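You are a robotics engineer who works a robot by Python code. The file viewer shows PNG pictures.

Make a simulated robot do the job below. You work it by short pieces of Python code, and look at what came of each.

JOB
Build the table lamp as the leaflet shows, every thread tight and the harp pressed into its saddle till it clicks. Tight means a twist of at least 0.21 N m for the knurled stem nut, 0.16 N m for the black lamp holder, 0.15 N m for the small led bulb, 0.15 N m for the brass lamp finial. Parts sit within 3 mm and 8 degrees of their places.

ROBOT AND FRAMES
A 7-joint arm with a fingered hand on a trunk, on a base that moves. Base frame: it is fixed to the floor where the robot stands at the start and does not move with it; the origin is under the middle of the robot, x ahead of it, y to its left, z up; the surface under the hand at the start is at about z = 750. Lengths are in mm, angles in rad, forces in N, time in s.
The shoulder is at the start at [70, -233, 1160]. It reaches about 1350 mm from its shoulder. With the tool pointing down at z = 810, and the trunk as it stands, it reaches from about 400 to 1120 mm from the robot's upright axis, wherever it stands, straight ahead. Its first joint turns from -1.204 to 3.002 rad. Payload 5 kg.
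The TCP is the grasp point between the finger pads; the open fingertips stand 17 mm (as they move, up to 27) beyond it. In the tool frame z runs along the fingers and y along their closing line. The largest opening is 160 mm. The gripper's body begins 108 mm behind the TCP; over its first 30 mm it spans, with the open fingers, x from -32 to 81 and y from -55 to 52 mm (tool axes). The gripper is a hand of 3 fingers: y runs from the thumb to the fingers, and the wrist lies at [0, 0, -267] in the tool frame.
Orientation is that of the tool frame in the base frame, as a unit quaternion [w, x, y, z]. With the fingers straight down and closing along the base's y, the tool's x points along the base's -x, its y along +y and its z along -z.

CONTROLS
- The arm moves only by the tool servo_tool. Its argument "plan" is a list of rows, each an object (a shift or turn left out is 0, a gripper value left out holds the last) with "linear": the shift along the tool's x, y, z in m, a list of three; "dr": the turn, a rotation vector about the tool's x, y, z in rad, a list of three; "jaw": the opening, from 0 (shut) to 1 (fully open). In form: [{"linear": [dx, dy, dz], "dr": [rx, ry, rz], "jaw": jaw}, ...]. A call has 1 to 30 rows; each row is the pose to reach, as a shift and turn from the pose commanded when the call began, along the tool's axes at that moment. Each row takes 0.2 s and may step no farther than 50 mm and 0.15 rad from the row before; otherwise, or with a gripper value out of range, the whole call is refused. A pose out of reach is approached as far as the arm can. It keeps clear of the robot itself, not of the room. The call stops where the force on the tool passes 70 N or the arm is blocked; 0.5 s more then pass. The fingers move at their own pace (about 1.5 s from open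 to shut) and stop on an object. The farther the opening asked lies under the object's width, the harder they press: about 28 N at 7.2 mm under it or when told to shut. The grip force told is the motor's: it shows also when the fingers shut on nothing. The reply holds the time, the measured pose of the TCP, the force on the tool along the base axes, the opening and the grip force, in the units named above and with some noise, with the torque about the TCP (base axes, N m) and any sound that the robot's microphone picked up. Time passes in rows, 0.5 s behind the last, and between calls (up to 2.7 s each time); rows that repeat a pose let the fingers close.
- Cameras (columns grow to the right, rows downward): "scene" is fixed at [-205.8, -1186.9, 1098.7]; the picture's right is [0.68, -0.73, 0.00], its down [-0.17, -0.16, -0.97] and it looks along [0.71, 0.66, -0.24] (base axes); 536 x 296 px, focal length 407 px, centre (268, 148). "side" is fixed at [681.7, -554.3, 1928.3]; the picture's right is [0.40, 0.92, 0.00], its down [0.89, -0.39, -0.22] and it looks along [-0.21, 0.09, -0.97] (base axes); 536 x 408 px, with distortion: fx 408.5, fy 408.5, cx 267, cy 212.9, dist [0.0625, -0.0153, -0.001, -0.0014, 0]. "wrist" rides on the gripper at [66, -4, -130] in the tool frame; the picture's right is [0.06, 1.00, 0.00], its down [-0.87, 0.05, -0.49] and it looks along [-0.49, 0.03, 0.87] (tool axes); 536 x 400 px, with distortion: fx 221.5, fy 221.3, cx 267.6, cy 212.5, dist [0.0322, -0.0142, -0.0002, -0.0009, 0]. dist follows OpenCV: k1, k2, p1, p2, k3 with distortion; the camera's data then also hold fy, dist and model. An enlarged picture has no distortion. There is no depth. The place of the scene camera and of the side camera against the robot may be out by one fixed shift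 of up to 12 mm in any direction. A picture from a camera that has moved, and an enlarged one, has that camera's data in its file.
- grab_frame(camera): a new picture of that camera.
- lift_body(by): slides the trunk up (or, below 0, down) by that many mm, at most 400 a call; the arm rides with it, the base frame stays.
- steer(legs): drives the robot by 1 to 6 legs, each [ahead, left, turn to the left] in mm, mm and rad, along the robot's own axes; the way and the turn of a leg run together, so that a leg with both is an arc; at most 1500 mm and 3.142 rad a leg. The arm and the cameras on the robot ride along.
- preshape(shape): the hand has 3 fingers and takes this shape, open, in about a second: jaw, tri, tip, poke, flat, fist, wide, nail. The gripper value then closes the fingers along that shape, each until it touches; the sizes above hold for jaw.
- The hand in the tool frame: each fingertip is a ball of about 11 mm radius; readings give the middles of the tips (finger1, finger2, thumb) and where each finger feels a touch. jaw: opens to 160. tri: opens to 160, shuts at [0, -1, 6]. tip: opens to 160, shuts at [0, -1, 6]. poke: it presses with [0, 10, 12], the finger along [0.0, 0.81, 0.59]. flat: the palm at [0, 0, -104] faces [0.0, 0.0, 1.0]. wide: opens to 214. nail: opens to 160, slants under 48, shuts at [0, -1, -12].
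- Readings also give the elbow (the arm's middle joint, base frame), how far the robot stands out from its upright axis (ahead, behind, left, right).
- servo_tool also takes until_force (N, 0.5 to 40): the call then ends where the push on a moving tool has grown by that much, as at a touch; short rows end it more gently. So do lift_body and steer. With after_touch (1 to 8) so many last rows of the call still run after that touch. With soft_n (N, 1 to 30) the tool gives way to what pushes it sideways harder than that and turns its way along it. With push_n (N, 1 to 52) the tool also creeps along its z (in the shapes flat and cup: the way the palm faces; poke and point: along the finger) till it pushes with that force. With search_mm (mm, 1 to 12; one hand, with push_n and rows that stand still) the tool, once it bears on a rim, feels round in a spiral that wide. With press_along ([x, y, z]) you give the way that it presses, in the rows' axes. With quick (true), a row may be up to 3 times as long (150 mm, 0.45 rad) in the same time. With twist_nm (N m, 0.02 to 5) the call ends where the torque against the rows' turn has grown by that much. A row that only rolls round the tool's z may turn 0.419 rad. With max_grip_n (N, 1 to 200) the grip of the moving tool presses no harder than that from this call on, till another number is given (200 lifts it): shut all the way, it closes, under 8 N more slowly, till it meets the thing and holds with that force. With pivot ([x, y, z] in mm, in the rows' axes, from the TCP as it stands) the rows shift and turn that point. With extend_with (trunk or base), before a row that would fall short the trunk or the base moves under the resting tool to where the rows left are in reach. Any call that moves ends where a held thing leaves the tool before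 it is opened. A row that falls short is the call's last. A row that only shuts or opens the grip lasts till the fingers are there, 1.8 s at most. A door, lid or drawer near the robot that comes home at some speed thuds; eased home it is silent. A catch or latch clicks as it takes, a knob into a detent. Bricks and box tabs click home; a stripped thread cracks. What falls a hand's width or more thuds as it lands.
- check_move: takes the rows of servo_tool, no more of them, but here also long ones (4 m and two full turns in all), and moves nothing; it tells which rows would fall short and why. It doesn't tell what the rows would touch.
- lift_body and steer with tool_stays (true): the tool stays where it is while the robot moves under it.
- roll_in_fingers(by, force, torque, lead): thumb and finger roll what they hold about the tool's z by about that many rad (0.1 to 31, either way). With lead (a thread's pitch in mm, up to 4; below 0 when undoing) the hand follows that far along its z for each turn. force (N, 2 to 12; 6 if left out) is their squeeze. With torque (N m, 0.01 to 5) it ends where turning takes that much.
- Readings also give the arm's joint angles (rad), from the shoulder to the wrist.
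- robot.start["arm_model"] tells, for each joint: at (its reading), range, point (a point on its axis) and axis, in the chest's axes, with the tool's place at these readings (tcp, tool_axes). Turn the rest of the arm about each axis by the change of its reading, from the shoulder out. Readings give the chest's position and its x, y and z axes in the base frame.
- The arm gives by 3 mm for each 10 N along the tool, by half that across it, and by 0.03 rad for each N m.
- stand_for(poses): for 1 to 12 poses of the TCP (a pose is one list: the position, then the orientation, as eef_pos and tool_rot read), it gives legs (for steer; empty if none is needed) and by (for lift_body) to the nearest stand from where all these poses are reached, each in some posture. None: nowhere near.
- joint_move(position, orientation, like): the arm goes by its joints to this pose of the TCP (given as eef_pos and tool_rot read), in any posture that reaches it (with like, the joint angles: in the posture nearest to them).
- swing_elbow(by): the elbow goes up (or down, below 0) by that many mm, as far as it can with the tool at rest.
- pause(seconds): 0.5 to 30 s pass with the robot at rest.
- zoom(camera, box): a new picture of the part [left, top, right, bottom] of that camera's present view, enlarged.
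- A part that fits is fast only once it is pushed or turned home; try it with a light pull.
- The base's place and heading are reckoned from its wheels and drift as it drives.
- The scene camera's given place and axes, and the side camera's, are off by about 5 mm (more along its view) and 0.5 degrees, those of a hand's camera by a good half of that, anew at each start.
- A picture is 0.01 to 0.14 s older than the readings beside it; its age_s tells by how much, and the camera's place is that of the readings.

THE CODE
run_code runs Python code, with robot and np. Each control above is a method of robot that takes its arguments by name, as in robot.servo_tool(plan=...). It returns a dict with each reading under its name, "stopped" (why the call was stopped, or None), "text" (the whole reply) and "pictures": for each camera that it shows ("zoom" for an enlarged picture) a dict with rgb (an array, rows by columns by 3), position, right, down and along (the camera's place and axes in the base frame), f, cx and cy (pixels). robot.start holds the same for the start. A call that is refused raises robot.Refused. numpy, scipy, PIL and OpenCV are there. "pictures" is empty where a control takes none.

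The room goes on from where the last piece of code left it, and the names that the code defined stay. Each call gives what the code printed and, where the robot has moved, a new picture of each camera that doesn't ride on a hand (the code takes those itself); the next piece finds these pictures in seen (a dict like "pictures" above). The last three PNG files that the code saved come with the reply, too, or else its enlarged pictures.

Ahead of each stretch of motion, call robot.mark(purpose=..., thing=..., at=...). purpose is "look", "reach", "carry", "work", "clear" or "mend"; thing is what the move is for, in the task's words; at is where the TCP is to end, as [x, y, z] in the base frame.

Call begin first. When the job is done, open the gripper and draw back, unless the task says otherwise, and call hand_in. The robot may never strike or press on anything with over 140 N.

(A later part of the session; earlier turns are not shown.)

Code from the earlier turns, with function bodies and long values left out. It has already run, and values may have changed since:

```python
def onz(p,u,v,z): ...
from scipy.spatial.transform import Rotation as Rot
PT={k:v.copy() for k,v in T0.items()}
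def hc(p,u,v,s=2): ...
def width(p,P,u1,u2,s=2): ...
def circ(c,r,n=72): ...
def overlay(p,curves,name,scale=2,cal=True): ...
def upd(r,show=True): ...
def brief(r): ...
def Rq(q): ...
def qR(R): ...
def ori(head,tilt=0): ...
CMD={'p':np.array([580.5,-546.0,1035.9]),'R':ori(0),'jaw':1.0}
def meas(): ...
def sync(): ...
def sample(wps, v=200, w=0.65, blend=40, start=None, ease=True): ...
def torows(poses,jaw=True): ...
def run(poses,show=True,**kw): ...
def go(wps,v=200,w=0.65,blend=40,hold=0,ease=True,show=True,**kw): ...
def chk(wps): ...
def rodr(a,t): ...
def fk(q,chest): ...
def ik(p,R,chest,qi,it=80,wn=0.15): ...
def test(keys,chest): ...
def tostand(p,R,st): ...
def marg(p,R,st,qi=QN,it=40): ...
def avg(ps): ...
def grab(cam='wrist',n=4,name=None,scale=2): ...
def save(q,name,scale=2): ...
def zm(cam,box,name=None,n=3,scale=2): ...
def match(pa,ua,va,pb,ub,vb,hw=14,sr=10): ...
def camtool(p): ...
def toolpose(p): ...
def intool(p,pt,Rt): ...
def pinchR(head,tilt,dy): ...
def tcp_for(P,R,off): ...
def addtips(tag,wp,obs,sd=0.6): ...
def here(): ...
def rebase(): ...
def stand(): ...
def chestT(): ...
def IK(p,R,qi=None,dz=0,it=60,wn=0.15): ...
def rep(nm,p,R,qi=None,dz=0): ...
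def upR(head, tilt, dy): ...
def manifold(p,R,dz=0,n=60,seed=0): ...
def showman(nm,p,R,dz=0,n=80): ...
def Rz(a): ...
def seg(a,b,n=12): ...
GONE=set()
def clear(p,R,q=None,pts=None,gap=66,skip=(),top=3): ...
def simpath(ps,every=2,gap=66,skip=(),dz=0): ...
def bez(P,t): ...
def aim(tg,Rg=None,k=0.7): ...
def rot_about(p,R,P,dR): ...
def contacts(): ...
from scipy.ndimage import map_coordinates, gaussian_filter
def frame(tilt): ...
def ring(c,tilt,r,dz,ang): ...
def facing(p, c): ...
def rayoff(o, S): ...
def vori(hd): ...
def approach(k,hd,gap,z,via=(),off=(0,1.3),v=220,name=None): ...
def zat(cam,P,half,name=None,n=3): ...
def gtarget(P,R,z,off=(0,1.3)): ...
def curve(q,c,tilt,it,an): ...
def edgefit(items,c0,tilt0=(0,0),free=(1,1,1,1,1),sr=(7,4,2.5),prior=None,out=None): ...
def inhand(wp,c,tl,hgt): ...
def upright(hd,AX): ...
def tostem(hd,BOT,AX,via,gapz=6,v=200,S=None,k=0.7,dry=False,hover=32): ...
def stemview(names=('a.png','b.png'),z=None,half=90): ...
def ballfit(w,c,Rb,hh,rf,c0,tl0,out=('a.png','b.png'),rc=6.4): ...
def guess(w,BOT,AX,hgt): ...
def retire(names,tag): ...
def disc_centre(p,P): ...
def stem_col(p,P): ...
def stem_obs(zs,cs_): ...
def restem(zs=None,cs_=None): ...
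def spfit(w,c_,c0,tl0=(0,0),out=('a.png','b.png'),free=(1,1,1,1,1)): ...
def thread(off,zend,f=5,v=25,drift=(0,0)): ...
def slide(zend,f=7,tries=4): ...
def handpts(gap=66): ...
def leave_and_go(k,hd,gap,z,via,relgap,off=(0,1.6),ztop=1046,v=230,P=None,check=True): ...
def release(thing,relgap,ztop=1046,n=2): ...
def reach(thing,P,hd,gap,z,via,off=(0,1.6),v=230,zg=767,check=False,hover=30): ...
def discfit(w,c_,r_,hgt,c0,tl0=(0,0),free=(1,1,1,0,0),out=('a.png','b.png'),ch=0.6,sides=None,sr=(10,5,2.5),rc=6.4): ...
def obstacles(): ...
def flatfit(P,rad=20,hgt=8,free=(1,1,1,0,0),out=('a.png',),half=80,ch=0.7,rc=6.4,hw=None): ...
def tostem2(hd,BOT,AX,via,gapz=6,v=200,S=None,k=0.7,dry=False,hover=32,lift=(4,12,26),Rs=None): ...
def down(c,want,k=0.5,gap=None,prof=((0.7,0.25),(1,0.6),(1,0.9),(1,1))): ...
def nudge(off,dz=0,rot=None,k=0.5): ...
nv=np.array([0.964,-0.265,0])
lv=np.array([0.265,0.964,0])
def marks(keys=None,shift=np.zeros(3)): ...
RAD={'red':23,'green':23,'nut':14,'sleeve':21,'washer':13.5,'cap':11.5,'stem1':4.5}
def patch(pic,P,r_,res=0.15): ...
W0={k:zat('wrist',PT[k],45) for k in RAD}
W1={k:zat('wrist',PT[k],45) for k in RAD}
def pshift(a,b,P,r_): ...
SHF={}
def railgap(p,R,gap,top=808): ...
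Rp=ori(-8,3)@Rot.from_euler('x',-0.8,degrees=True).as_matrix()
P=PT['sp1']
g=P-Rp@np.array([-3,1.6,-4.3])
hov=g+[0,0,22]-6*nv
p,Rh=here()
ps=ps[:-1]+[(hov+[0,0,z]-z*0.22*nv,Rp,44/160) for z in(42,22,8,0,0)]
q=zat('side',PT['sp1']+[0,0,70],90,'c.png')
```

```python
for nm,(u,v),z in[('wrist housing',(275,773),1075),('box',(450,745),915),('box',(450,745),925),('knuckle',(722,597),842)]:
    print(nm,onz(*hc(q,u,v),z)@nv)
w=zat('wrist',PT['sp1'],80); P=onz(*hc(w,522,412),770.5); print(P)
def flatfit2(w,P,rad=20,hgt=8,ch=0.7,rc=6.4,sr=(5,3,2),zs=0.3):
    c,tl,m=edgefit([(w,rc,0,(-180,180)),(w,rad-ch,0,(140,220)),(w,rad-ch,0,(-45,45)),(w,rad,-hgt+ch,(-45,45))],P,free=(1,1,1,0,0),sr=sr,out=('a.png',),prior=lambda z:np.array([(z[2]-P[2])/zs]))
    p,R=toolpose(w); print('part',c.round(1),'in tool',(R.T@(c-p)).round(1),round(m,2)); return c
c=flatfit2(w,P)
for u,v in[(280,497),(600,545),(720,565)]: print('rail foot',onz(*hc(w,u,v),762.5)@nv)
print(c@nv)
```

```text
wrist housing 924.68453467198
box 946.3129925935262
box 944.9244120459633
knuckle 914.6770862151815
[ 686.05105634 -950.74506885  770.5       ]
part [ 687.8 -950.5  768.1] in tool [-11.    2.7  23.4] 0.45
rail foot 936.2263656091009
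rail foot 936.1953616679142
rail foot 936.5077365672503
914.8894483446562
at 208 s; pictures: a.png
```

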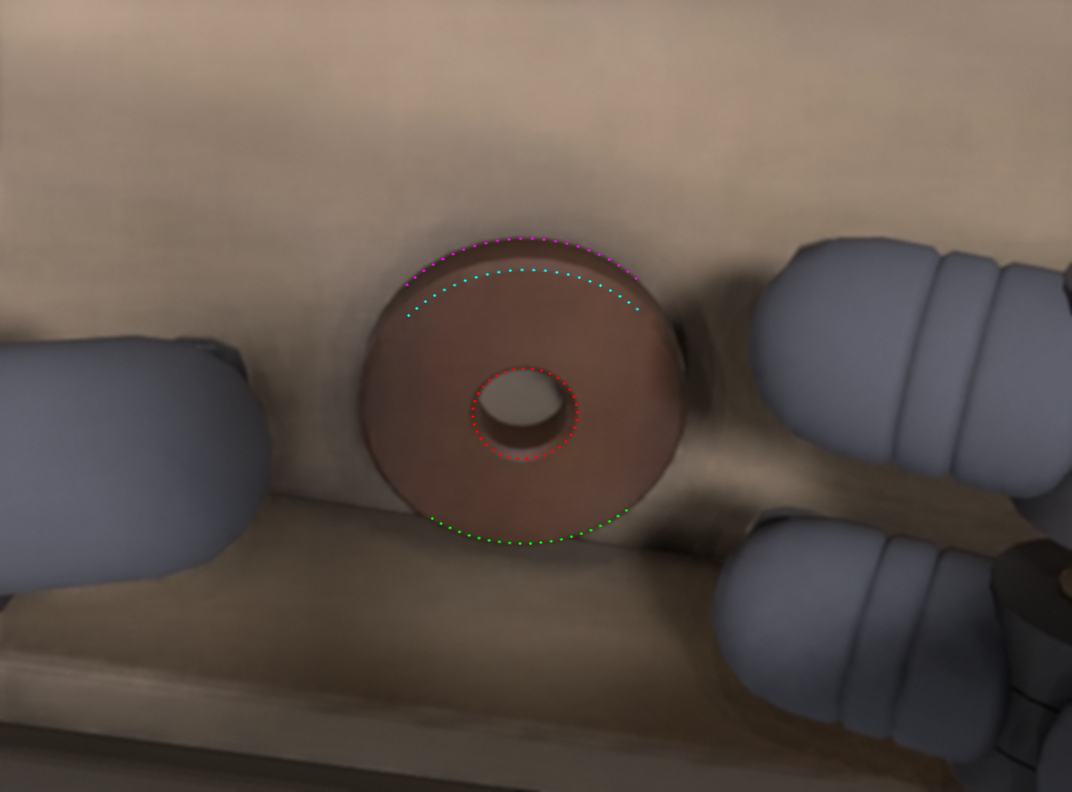

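```python
def flatfit2(w,P,rad=20,hgt=8,ch=0.7,rc=6.4,sr=(5,3,2),free=(1,1,0,0,0)):
    c,tl,m=edgefit([(w,rc,0,(-180,180)),(w,rad-0.3,-0.3,(150,210)),(w,rad,-ch,(75,110)),(w,rad,-ch,(-110,-75)),(w,rad-0.2,-hgt+0.3,(-45,45))],P,free=free,sr=sr,out=('a.png',))
    p,R=toolpose(w); print('part',c.round(1),'in tool',(R.T@(c-p)).round(1),round(m,2)); return c
c1=flatfit2(w,P,free=(1,1,1,0,0)); c=flatfit2(w,P)
print(c@nv,here()[0],CMD['p'])
```

```text
part [ 687.4 -950.6  768.8] in tool [-10.7   2.5  22.7] 0.46
part [ 686.6 -950.7  770.5] in tool [-10.    2.4  21. ] 0.26
913.7925280126262 [ 675.18686533 -951.68167106  790.49792145] [ 675.25788754 -948.43853994  787.83321324]
at 208 s; pictures: a.png
```

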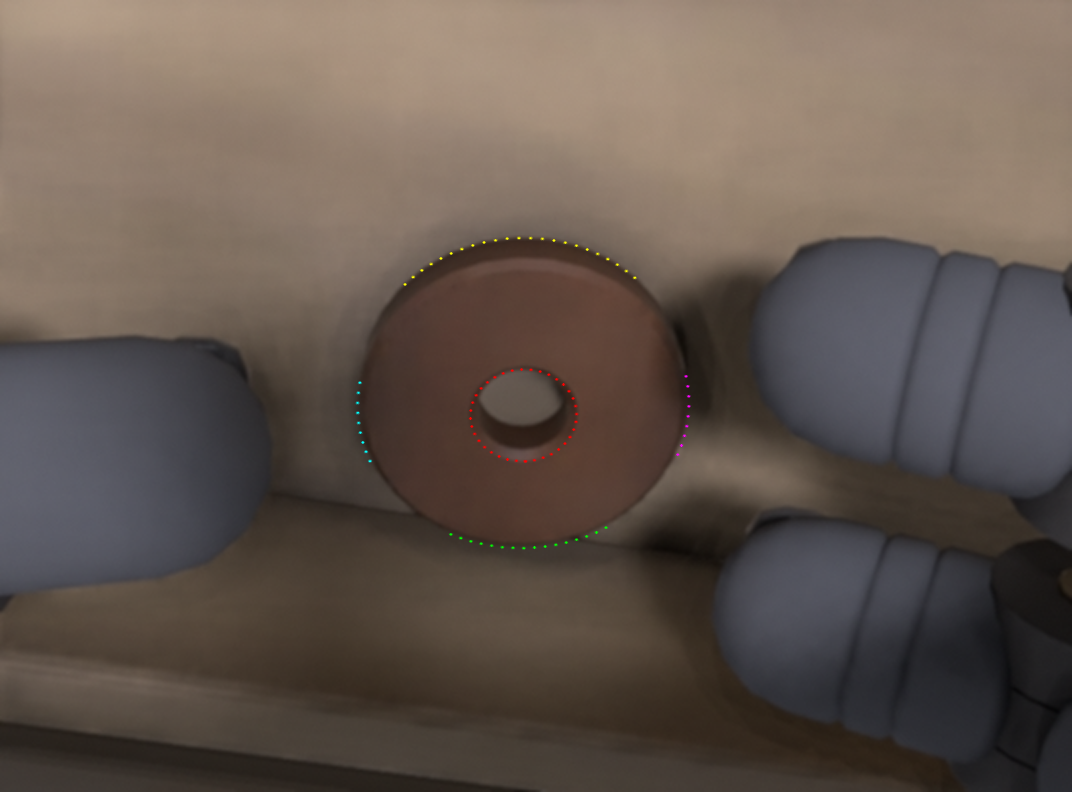

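```python
def down(c,want,k=0.5,gap=None,prof=((0.7,0.25),(1,0.6),(1,0.9),(1,1)),kz=0.8,**kw):
    p,Rh=here(); des=np.array(c)-Rh@np.array(want); e=p-CMD['p']; tg=des-e*np.array([k,k,kz]); d=tg-CMD['p']; print('e',e.round(1),'d',d.round(1),'des',des.round(1))
    j=CMD['jaw'] if gap is None else gap/160
    return run([(CMD['p']+d*np.array([a,a,b]),CMD['R'],j) for a,b in prof],**kw)
r=down(c,(-3.8,1.6,-4.0),k=0.4,kz=0.4,prof=((0.5,0.3),(0.9,0.6),(1,0.9),(1,1)),until_force=4)
w=zat('wrist',PT['sp1'],80); c=flatfit2(w,c); print(here()[0],railgap(*here(),44))
q=zat('scene',PT['sp1']+[0,0,10],45,'b.png')
```

```text
e [-0.1 -3.2  2.7] d [  7.6  -1.9 -22.6] des [ 682.8 -951.7  766.3]
clock: 209.6 | eef_pos: [682.8, -952.0, 764.0] | tool_rot: [0.027, 0.071, 0.997, 0.007] | force: [-0.8, 0.4, 0.1] | wrist_torque: [0.04, 0.01, -0.03] | finger_gap: 43.3 | gripper_force: 0.1 | fingertips: [[14.8, 32.2, -12.8], [-15.0, 33.3, -12.3], [0.5, -33.2, -13.2]] | elbow: [324.3, -641.8, 1248.4] | joints allow a turn about the tool's z of: [2.967, -4.538]
part [ 686.6 -950.3  770.5] in tool [-1.8  2.4 -4.2] 0.44
[ 683.95472778 -952.21166952  765.32913542] 2.8
at 210 s; pictures: scene, side, a.png, b.png
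```

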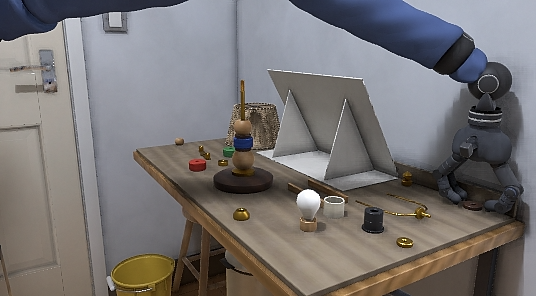

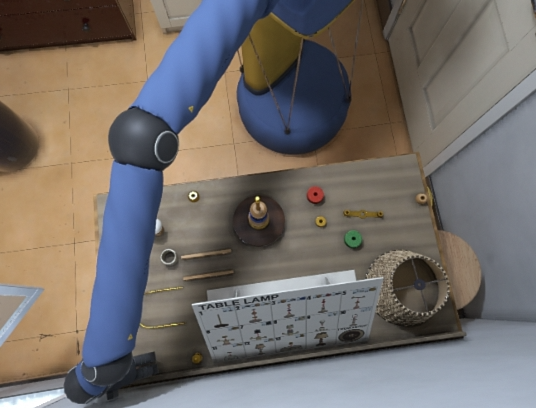

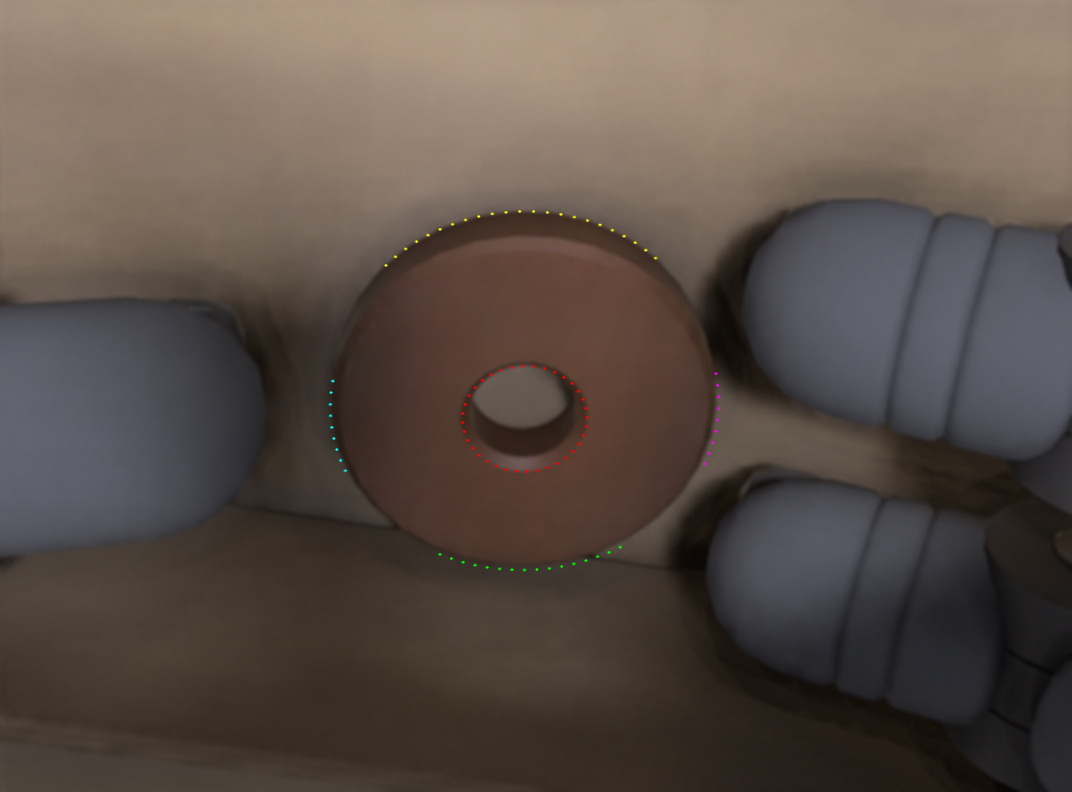

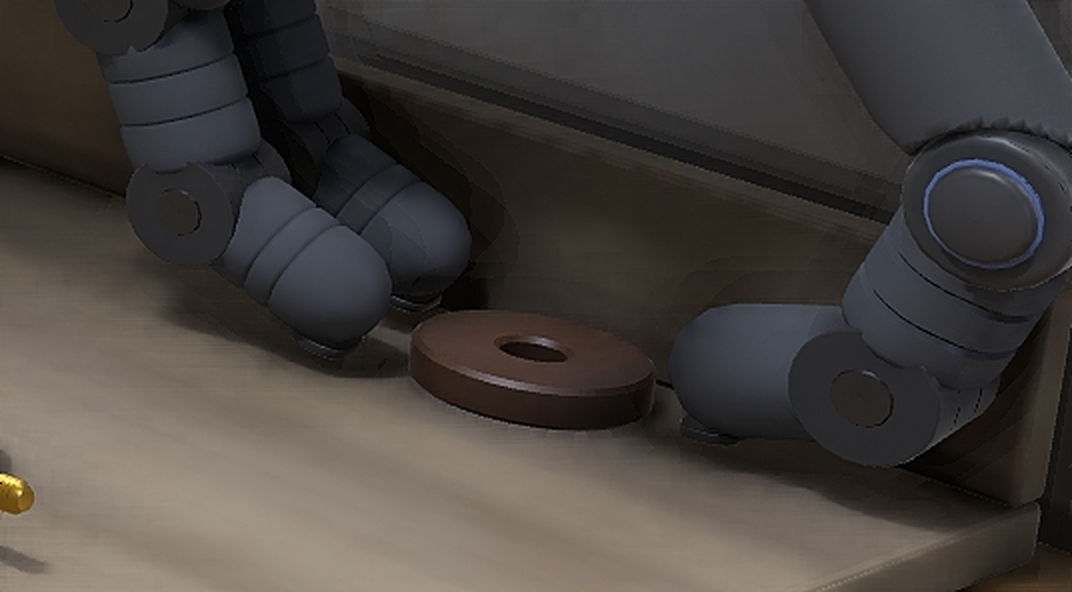

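```python
p0=CMD['p']-0.8*nv+[0,0,0.6]
r=run([(p0,CMD['R'],0.0)]*3,max_grip_n=12)
contacts()
w=zat('wrist',PT['sp1'],80); c=flatfit2(w,c-[1.5,0,0],sr=(10,5,2.5)); q=zat('scene',PT['sp1']+[0,0,10],45,'b.png')
```

```text
clock: 210.7 | eef_pos: [682.8, -950.5, 766.7] | tool_rot: [0.027, 0.071, 0.997, 0.007] | force: [-1.7, 1.2, 1.0] | mean force: [-0.31, 0.1, 0.49] | wrist_torque: [0.01, -0.03, -0.01] | finger_gap: 28.4 | gripper_force: 7.1 | fingertips: [[15.4, 20.9, -11.0], [-15.0, 27.0, -12.6], [-0.3, -29.1, -12.7]] | touch: [[8.1, 14.4, -0.6], -, -] | elbow: [319.4, -640.7, 1252.0] | joints allow a turn about the tool's z of: [2.967, -4.538]
[ 682.7 -951.5  767. ] [array([ 669.9, -928.7,  777.6]), array([ 700.7, -927. ,  780.8]), array([ 678.1, -980.4,  779.2])]
[array([  6.8,  -7.4, -10.1]), None, None]
part [ 685.1 -952.2  770.5] in tool [-2.7  0.4 -3.1] 1.3
at 211 s; pictures: scene, side, a.png, b.png
```

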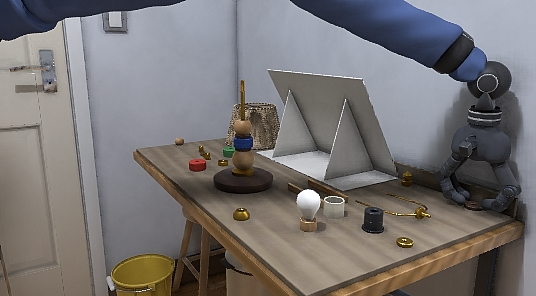

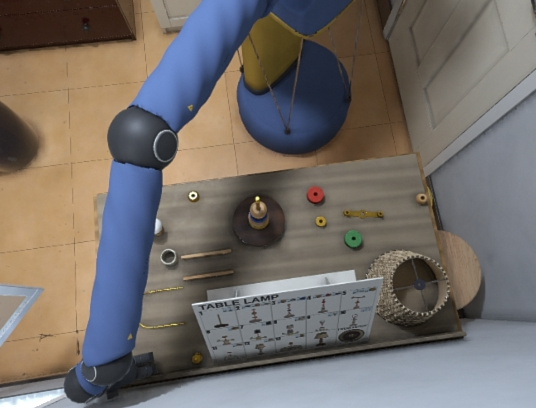

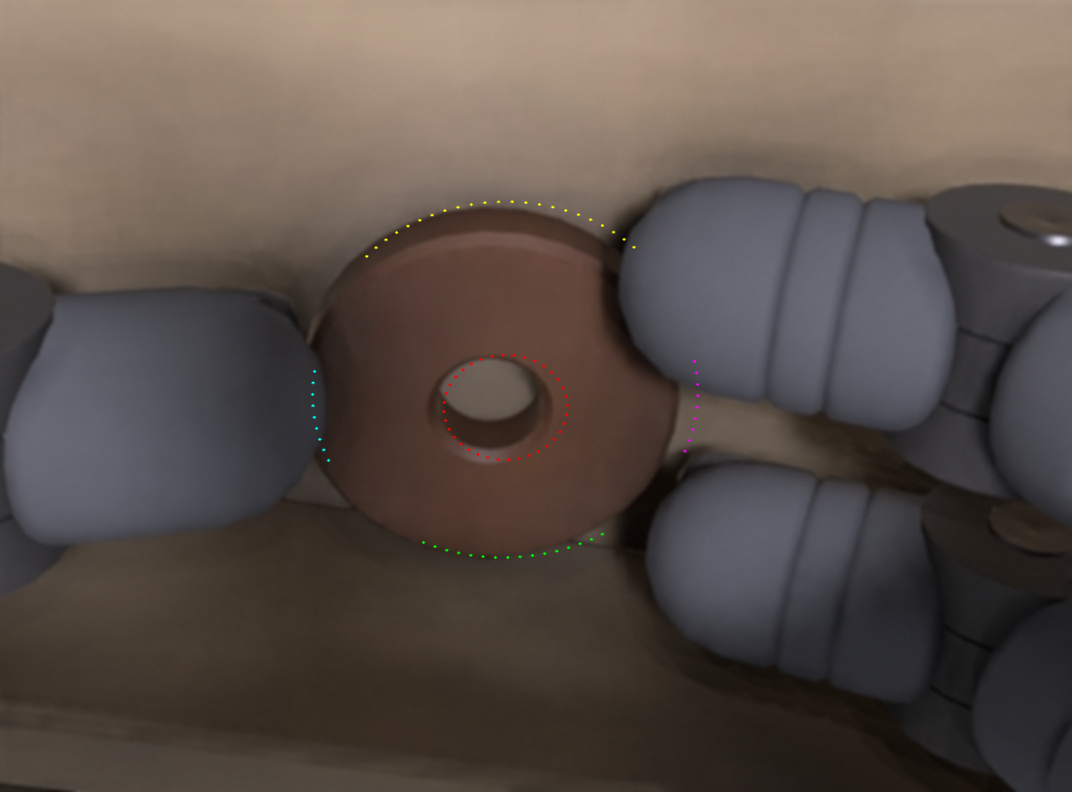

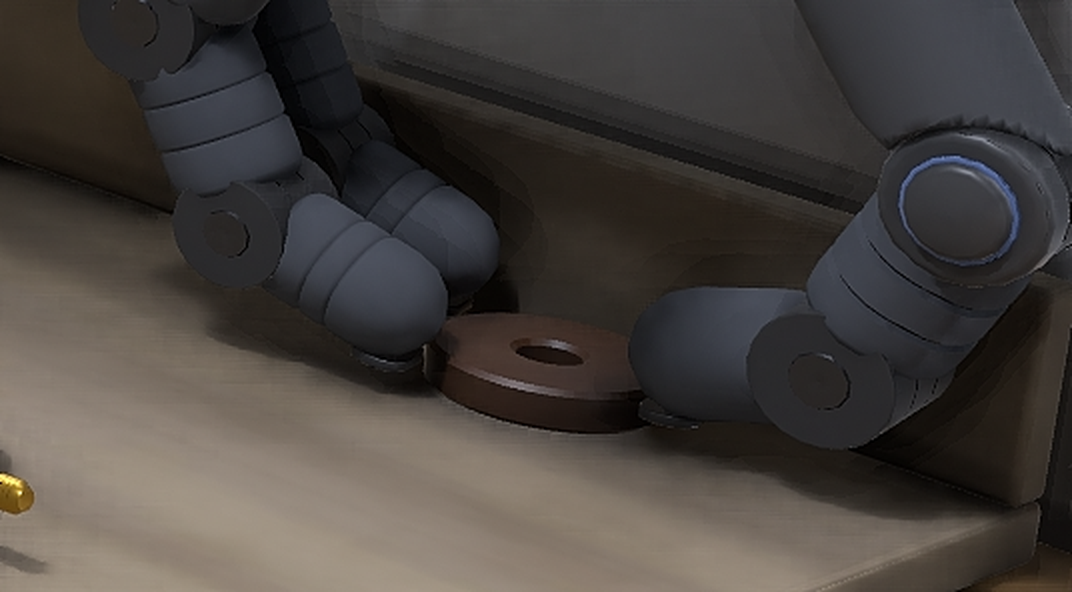

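```python
r=robot.grab_frame(camera='wrist'); print(r['text'])
```

```text
taken
at 211 s; pictures: none, as the robot has not moved
```

```python
robot.mark(purpose='carry',thing='dark spacer',at=[446,-483,927])
p0=CMD['p'].copy()
r=run([(p0-1.0*nv,CMD['R'],0.0),(p0-2.0*nv+[0,0,0.3],CMD['R'],0.0),(p0-2.5*nv+[0,0,0.6],CMD['R'],0.0)])
contacts()
w=zat('wrist',PT['sp1'],80,'a.png'); q=zat('scene',PT['sp1']+[0,0,10],45,'b.png')
```

```text
clock: 211.8 | eef_pos: [679.4, -950.5, 767.1] | tool_rot: [0.027, 0.071, 0.997, 0.007] | force: [-2.4, 0.7, -0.2] | wrist_torque: [-0.02, 0.02, 0.01] | finger_gap: 23.1 | gripper_force: 5.4 | fingertips: [[14.8, 20.8, -11.9], [-14.6, 20.0, -13.1], [-0.4, -25.5, -13.7]] | touch: [[9.9, 14.2, -1.9], -, [-6.3, -16.6, -2.4]] | elbow: [315.9, -642.6, 1252.3] | joints allow a turn about the tool's z of: [2.967, -4.538]
[ 680.4 -950.2  767.6] [array([ 668.1, -927.6,  779. ]), array([ 697. , -932.7,  781.7]), array([ 676.4, -975.6,  780.8])]
[array([ 4.4, -7.2, -9.8]), None, array([  7.7,   8.1, -10.8])]
at 212 s; pictures: scene, side, a.png, b.png
```

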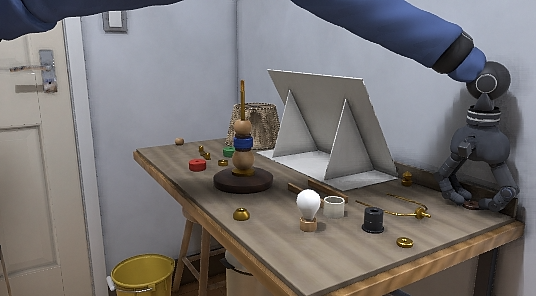

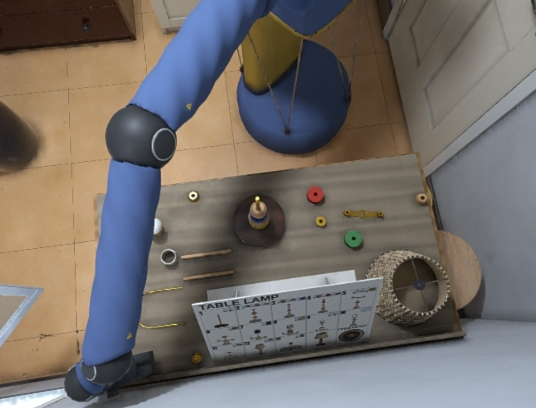

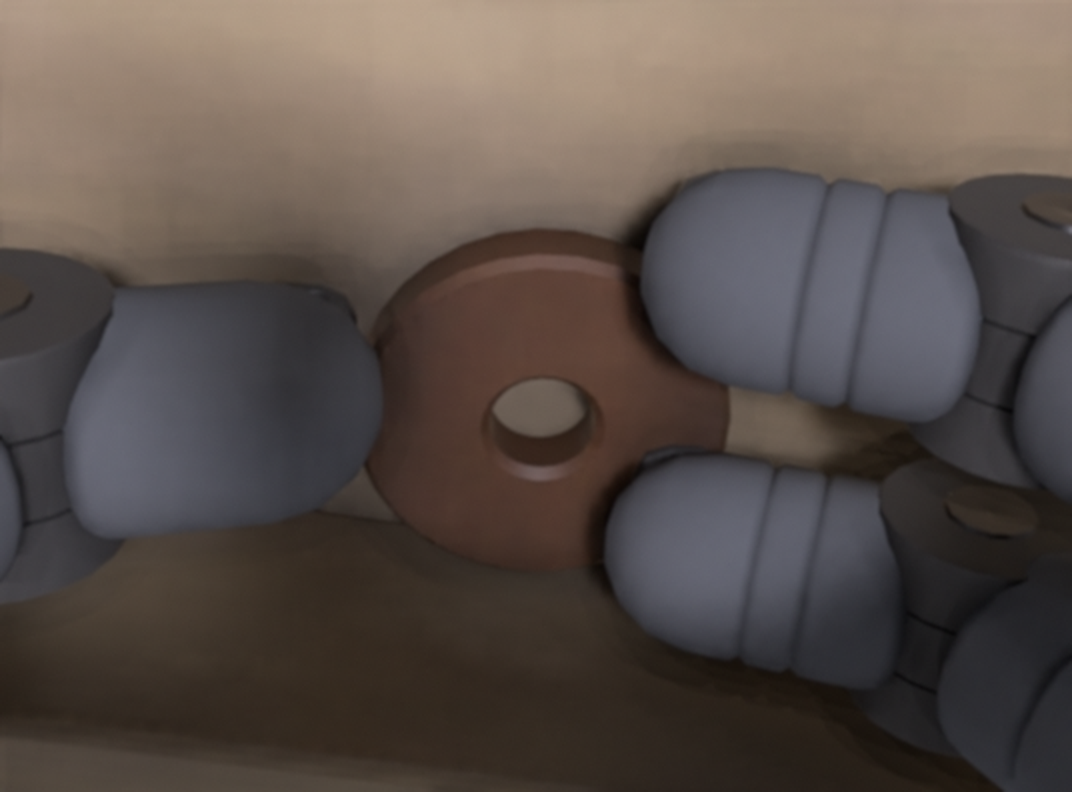

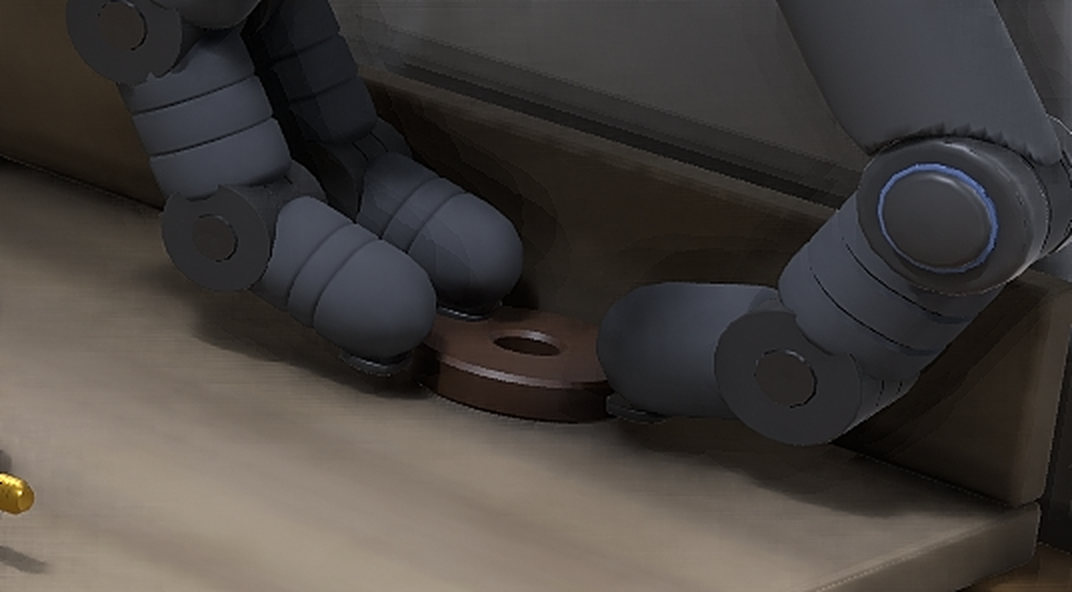

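```python
P=onz(*hc(w,542,428),770.0); p,Rh=here(); print(P,P@nv,Rh.T@(P-p),p,CMD['p'])
cs,tl,m=edgefit([(q,6.4,0,(-180,180)),(q,19.7,-7.5,(-30,50))],[685,-949.5,770.4],free=(1,1,0,0,0),sr=(12,6,3),out=('b.png',)); print(cs,cs@nv)
```

```text
[ 688.31086871 -948.54653195  770.        ] 914.8965084048092 [-7.72010636  2.84078656 -1.99995726] [ 680.38159312 -950.22577668  767.55527808] [ 679.66197973 -949.48992831  766.41876396]
[ 686.59768195 -947.34893075  770.4       ] 912.9276320471103
at 212 s; pictures: b.png
```

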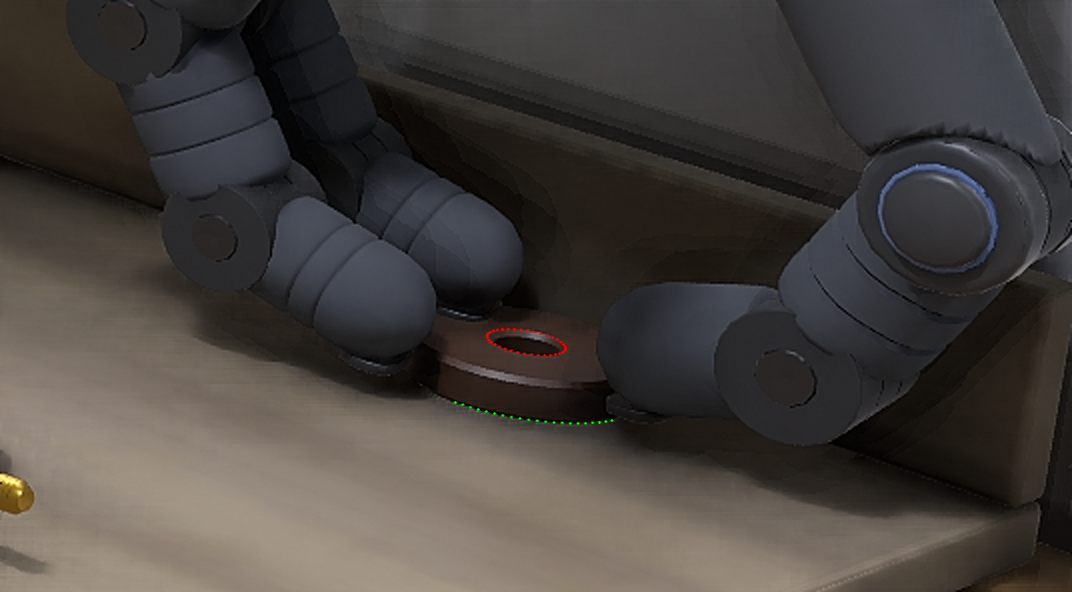

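```python
robot.mark(purpose='mend',thing='dark spacer',at=[683.5,-949,764])
p,Rh=here(); des=np.r_[P[:2],770.0]-Rh@np.array([-4.3,1.2,-5.3]); print(des,des@nv)
p0=CMD['p'].copy(); tg=np.r_[des[:2]-0.5*nv[:2],764.2]
r=run([(p0,CMD['R'],42/160),(p0*0.5+0.5*np.r_[tg[:2],p0[2]],CMD['R'],42/160),(tg+[0,0,0.8],CMD['R'],42/160),(tg,CMD['R'],42/160),(tg,CMD['R'],42/160)])
w=zat('wrist',PT['sp1'],80); c=flatfit2(w,np.r_[P[:2],770],sr=(8,4,2)); q=zat('scene',PT['sp1']+[0,0,10],45,'b.png'); print(here()[0])
```

```text
[ 684.17449594 -949.06732801  764.464732  ] 911.0470560126713
clock: 213.5 | eef_pos: [684.6, -949.6, 764.6] | tool_rot: [0.027, 0.07, 0.997, 0.007] | force: [-0.2, 0.1, 0.6] | wrist_torque: [0.01, -0.02, -0.01] | finger_gap: 41.4 | gripper_force: 0.1 | fingertips: [[14.3, 32.5, -11.7], [-14.9, 31.8, -12.5], [-0.7, -33.0, -12.5]] | elbow: [322.2, -640.6, 1249.6] | joints allow a turn about the tool's z of: [2.967, -4.538]
part [ 687.  -947.2  770. ] in tool [-2.4  2.7 -5.8] 0.46
[ 684.61608373 -949.53402893  764.28462891]
at 214 s; pictures: scene, side, a.png, b.png
```

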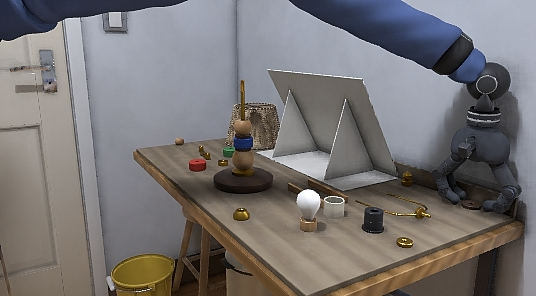

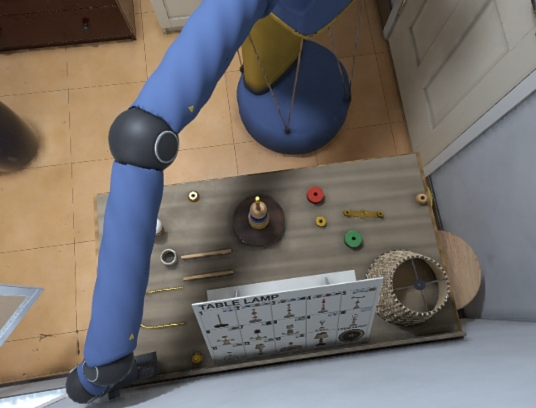

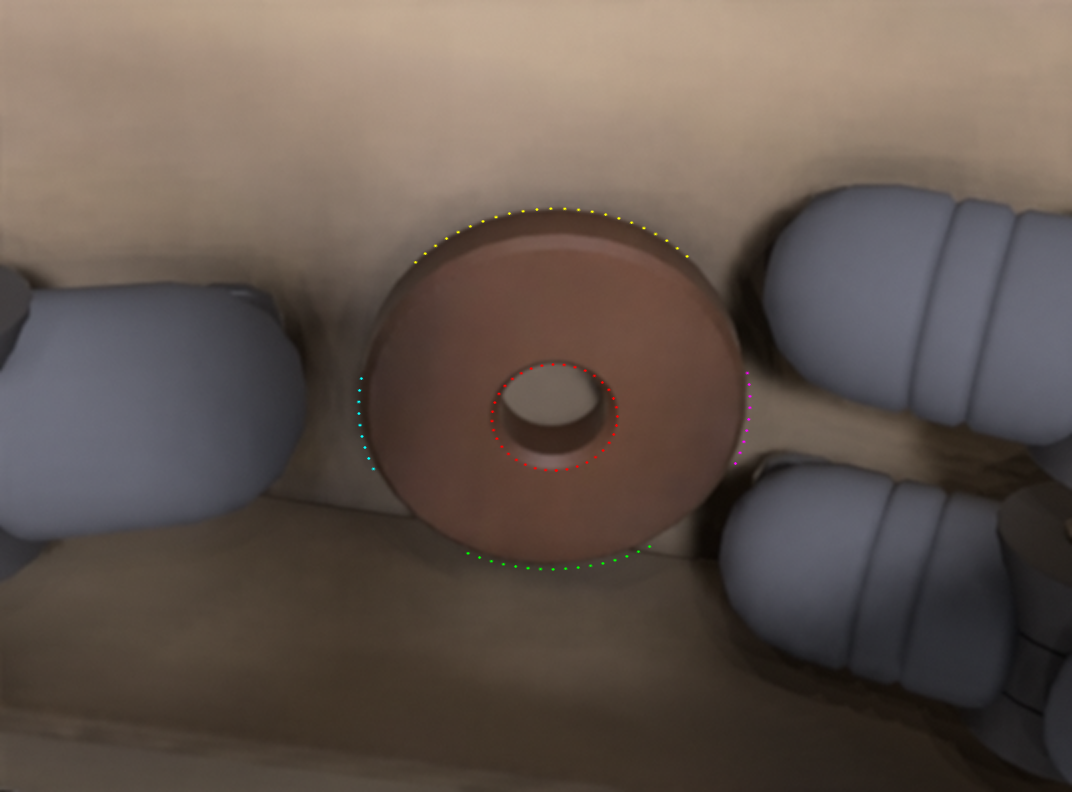

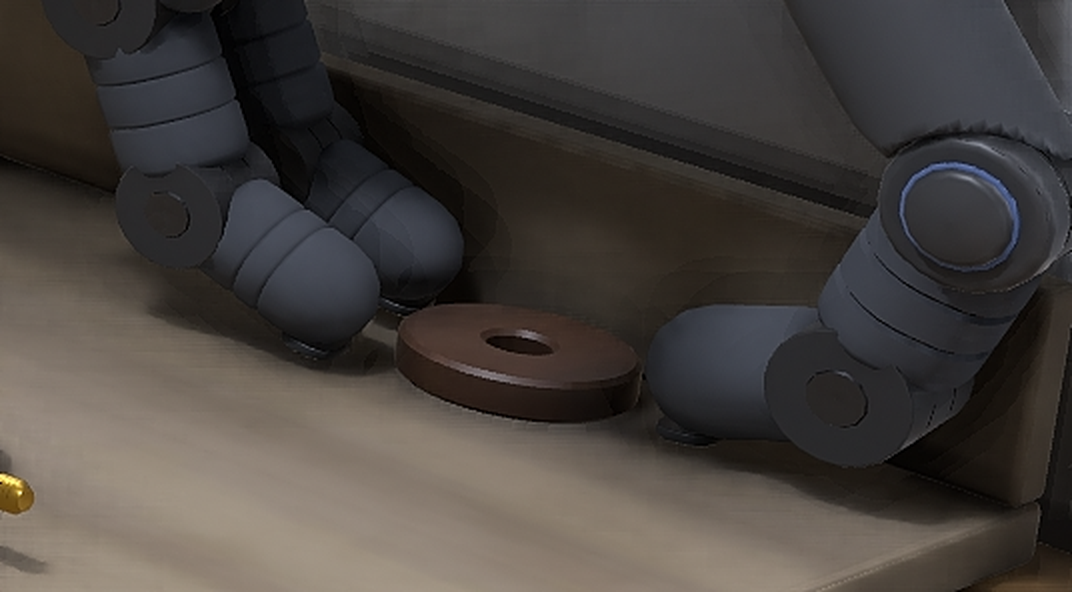

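```python
p0=CMD['p']-0.5*nv+0.6*lv
r=run([(p0,CMD['R'],0.0)]*4,max_grip_n=12)
contacts()
w=zat('wrist',PT['sp1'],80,'a.png'); q=zat('scene',PT['sp1']+[0,0,10],45,'b.png')
```

```text
clock: 215.2 | eef_pos: [682.7, -949.8, 765.2] | tool_rot: [0.027, 0.071, 0.997, 0.006] | force: [-1.2, -0.7, 0.8] | mean force: [-0.34, -0.47, 0.65] | wrist_torque: [-0.01, 0.0, -0.03] | finger_gap: 26.9 | gripper_force: 8.3 | fingertips: [[14.6, 20.3, -11.9], [-15.3, 25.8, -12.2], [-0.6, -29.0, -13.1]] | touch: [[9.9, 14.1, -0.6], [-9.1, 18.3, -2.1], [-4.3, -21.0, -1.6]] | elbow: [319.4, -646.1, 1250.2] | joints allow a turn about the tool's z of: [2.967, -4.538]
[ 683.7 -948.6  764.9] [array([ 671.5, -926.5,  776.4]), array([ 701.8, -925.4,  778.4]), array([ 679.4, -977.5,  777.5])]
[array([  4.4,  -6.7, -11.1]), array([ -6.7,  -6.4, -10.5]), array([  5.4,   7.5, -11.1])]
at 215 s; pictures: scene, side, a.png, b.png
```

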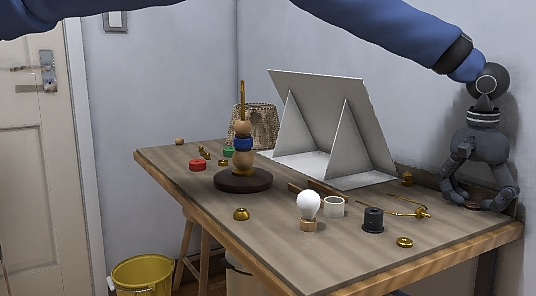

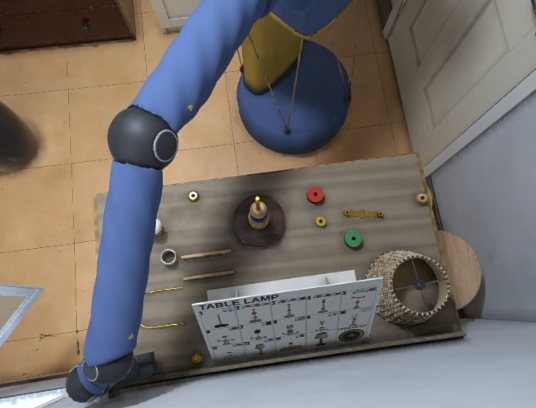

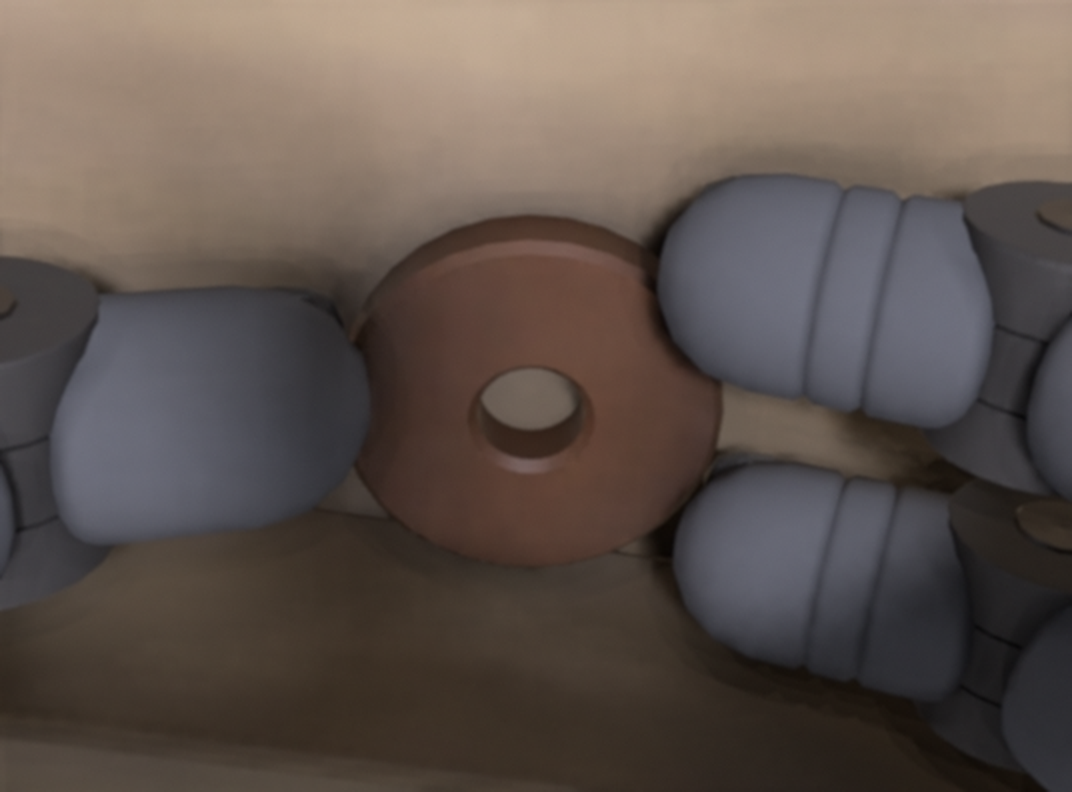

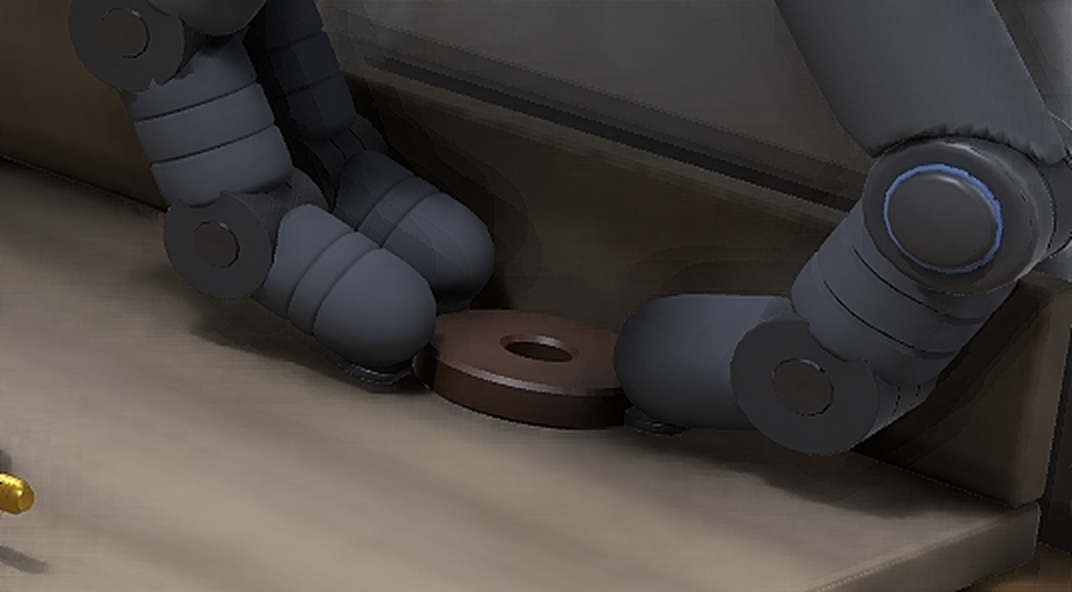

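```python
robot.mark(purpose='carry',thing='dark spacer',at=[446,-483,927])
p0=CMD['p'].copy()
r=run([(p0-a*nv+[0,0,z],CMD['R'],0.0) for a,z in((1,0.5),(3,3),(7,9),(13,19),(18,28))])
p,Rh=here(); Pc=p+Rh@np.array([-3.5,-1,-3.5])
w=zat('wrist',Pc,80); q=zat('scene',Pc,45)
c,tl,m=edgefit([(w,6.4,0,(-180,180)),(w,19.5,-0.3,(150,210)),(w,19.6,-7.7,(-45,45)),(w,18.9,0,(-45,45))],Pc,sr=(12,6,3),out=('a.png',),prior=lambda z:np.r_[z[3:]/0.03,(z[2]-Pc[2])/0.5]); print(c,tl,m,inhand(w,c,tl,8)); save(q,'b.png',2)
```

```text
clock: 216.7 | eef_pos: [667.4, -943.4, 792.7] | tool_rot: [0.028, 0.071, 0.997, 0.006] | force: [0.0, 0.1, -1.0] | wrist_torque: [0.01, 0.07, -0.01] | finger_gap: 26.2 | gripper_force: 8.6 | fingertips: [[14.6, 20.3, -11.9], [-15.3, 25.8, -12.2], [0.3, -28.3, -12.7]] | touch: [[9.3, 14.4, -1.2], [-9.5, 18.0, -1.9], [-4.1, -21.2, -1.4]] | elbow: [297.3, -651.9, 1283.2] | joints allow a turn about the tool's z of: [3.142, -4.712]
[ 670.18342882 -944.42751261  798.31182747] [0.00956317 0.0241871 ] 0.4441313143808294 (array([-3.0899457 , -1.45176591,  3.67192531]), array([-0.07962985,  0.01032895, -0.99677099]))
at 217 s; pictures: scene, side, a.png, b.png
```

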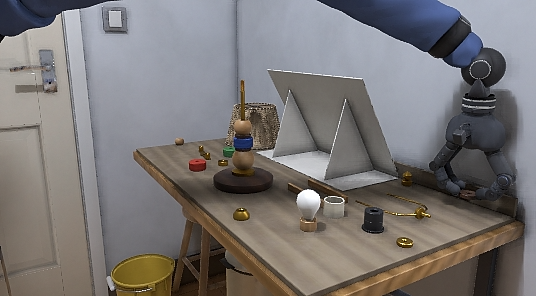

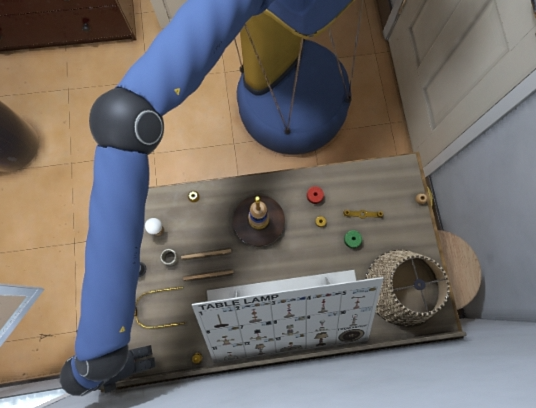

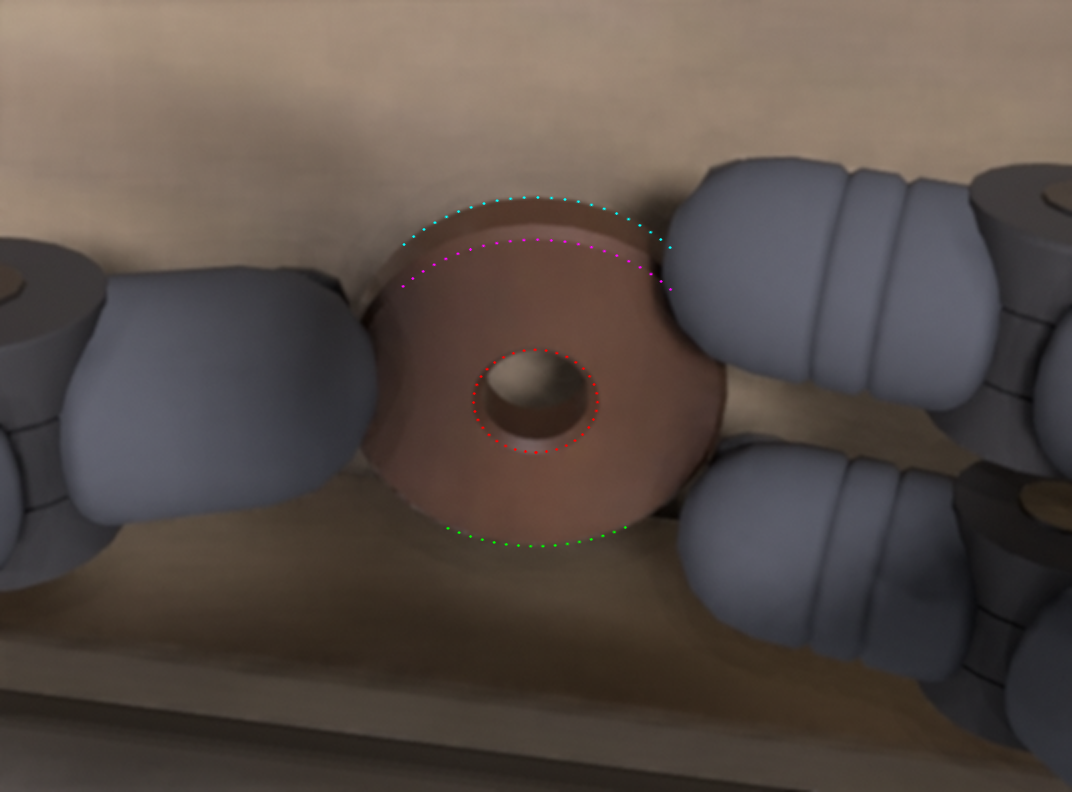

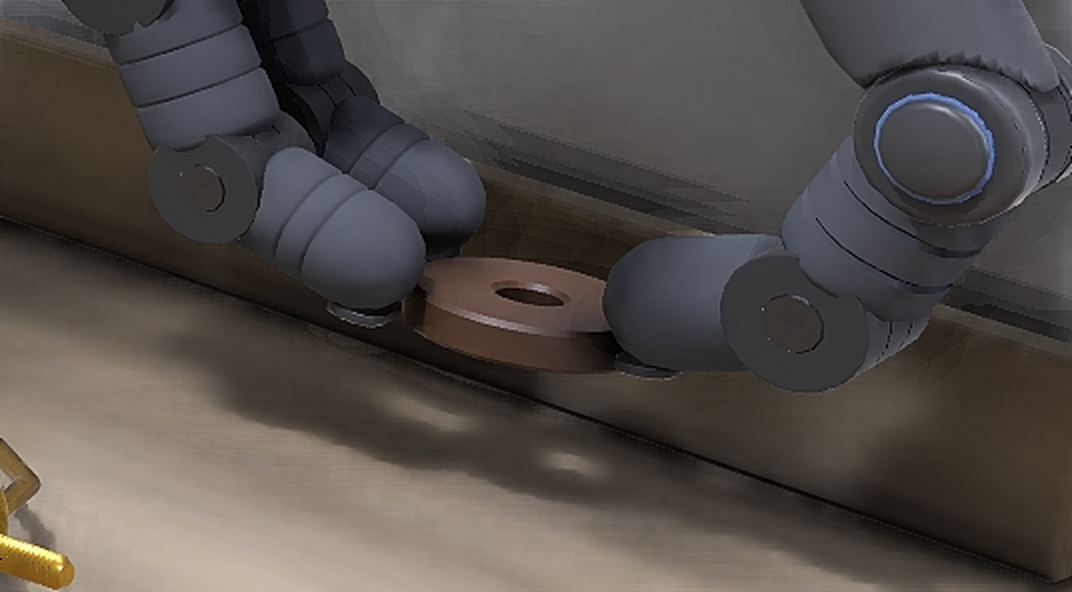

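```python
GONE.add('sp1')
BOT=np.array([-3.1,-1.4,3.9]); AX=np.array([-0.062,0.012,-1]); AX/=np.linalg.norm(AX)
ps,tg=tostem2(-20,BOT,AX,[[590,-900,910],[505,-760,1030],[460,-590,1062]],lift=(),dry=True,k=0.3)
```

```text
0 [ 655. -937.  810.] e0 m0.32 j5 [-0.2  1.9 -0.7  0.6 -1.1  0.7  0.2] [ 289. -674. 1235.] [(35, 'wall'), (36, 'rail'), (45, 'table')]
3 [ 594. -897.  903.] e0 m0.17 j5 [ 0.7  1.9 -1.3  1.  -1.3  0.5  0.3] [ 182. -720. 1301.] [(105, 'wall'), (107, 'leaflet'), (123, 'hub')]
6 [ 542. -821.  978.] e0 m0.30 j5 [ 0.9  2.2 -1.5  1.3 -1.2  0.6  0.7] [ 105. -706. 1406.] [(52, 'leaflet'), (139, 'strut0.2'), (175, 'wall')]
9 [ 498. -729. 1034.] e0 m0.25 j2 [ 0.9  2.3 -1.5  1.6 -1.1  0.6  0.9] [  46. -685. 1466.] [(72, 'leaflet'), (136, 'strut0.2'), (177, 'stem')]
12 [ 467. -616. 1056.] e0 m0.20 j2 [ 1.   2.4 -1.3  1.9 -1.2  0.6  1.2] [  19. -677. 1484.] [(75, 'stem'), (135, 'leaflet'), (181, 'strut0.2')]
15 [ 446. -499. 1060.] e0 m0.22 j2 [ 0.9  2.3 -1.2  2.1 -1.2  0.6  1.4] [  31. -673. 1487.] [(41, 'stem'), (186, 'leaflet'), (249, 'strut0.2')]
18 [ 443. -481. 1035.] e0 m0.24 j2 [ 0.9  2.3 -1.2  2.1 -1.2  0.5  1.5] [  44. -678. 1478.] [(27, 'stem'), (189, 'leaflet'), (249, 'strut0.2')]
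21 [ 443. -481. 1028.] e0 m0.25 j2 [ 0.9  2.3 -1.2  2.1 -1.2  0.5  1.5] [  46. -679. 1475.] [(23, 'stem'), (188, 'leaflet'), (247, 'strut0.2')]
22 every row is in reach
at 217 s; pictures: scene, side
```

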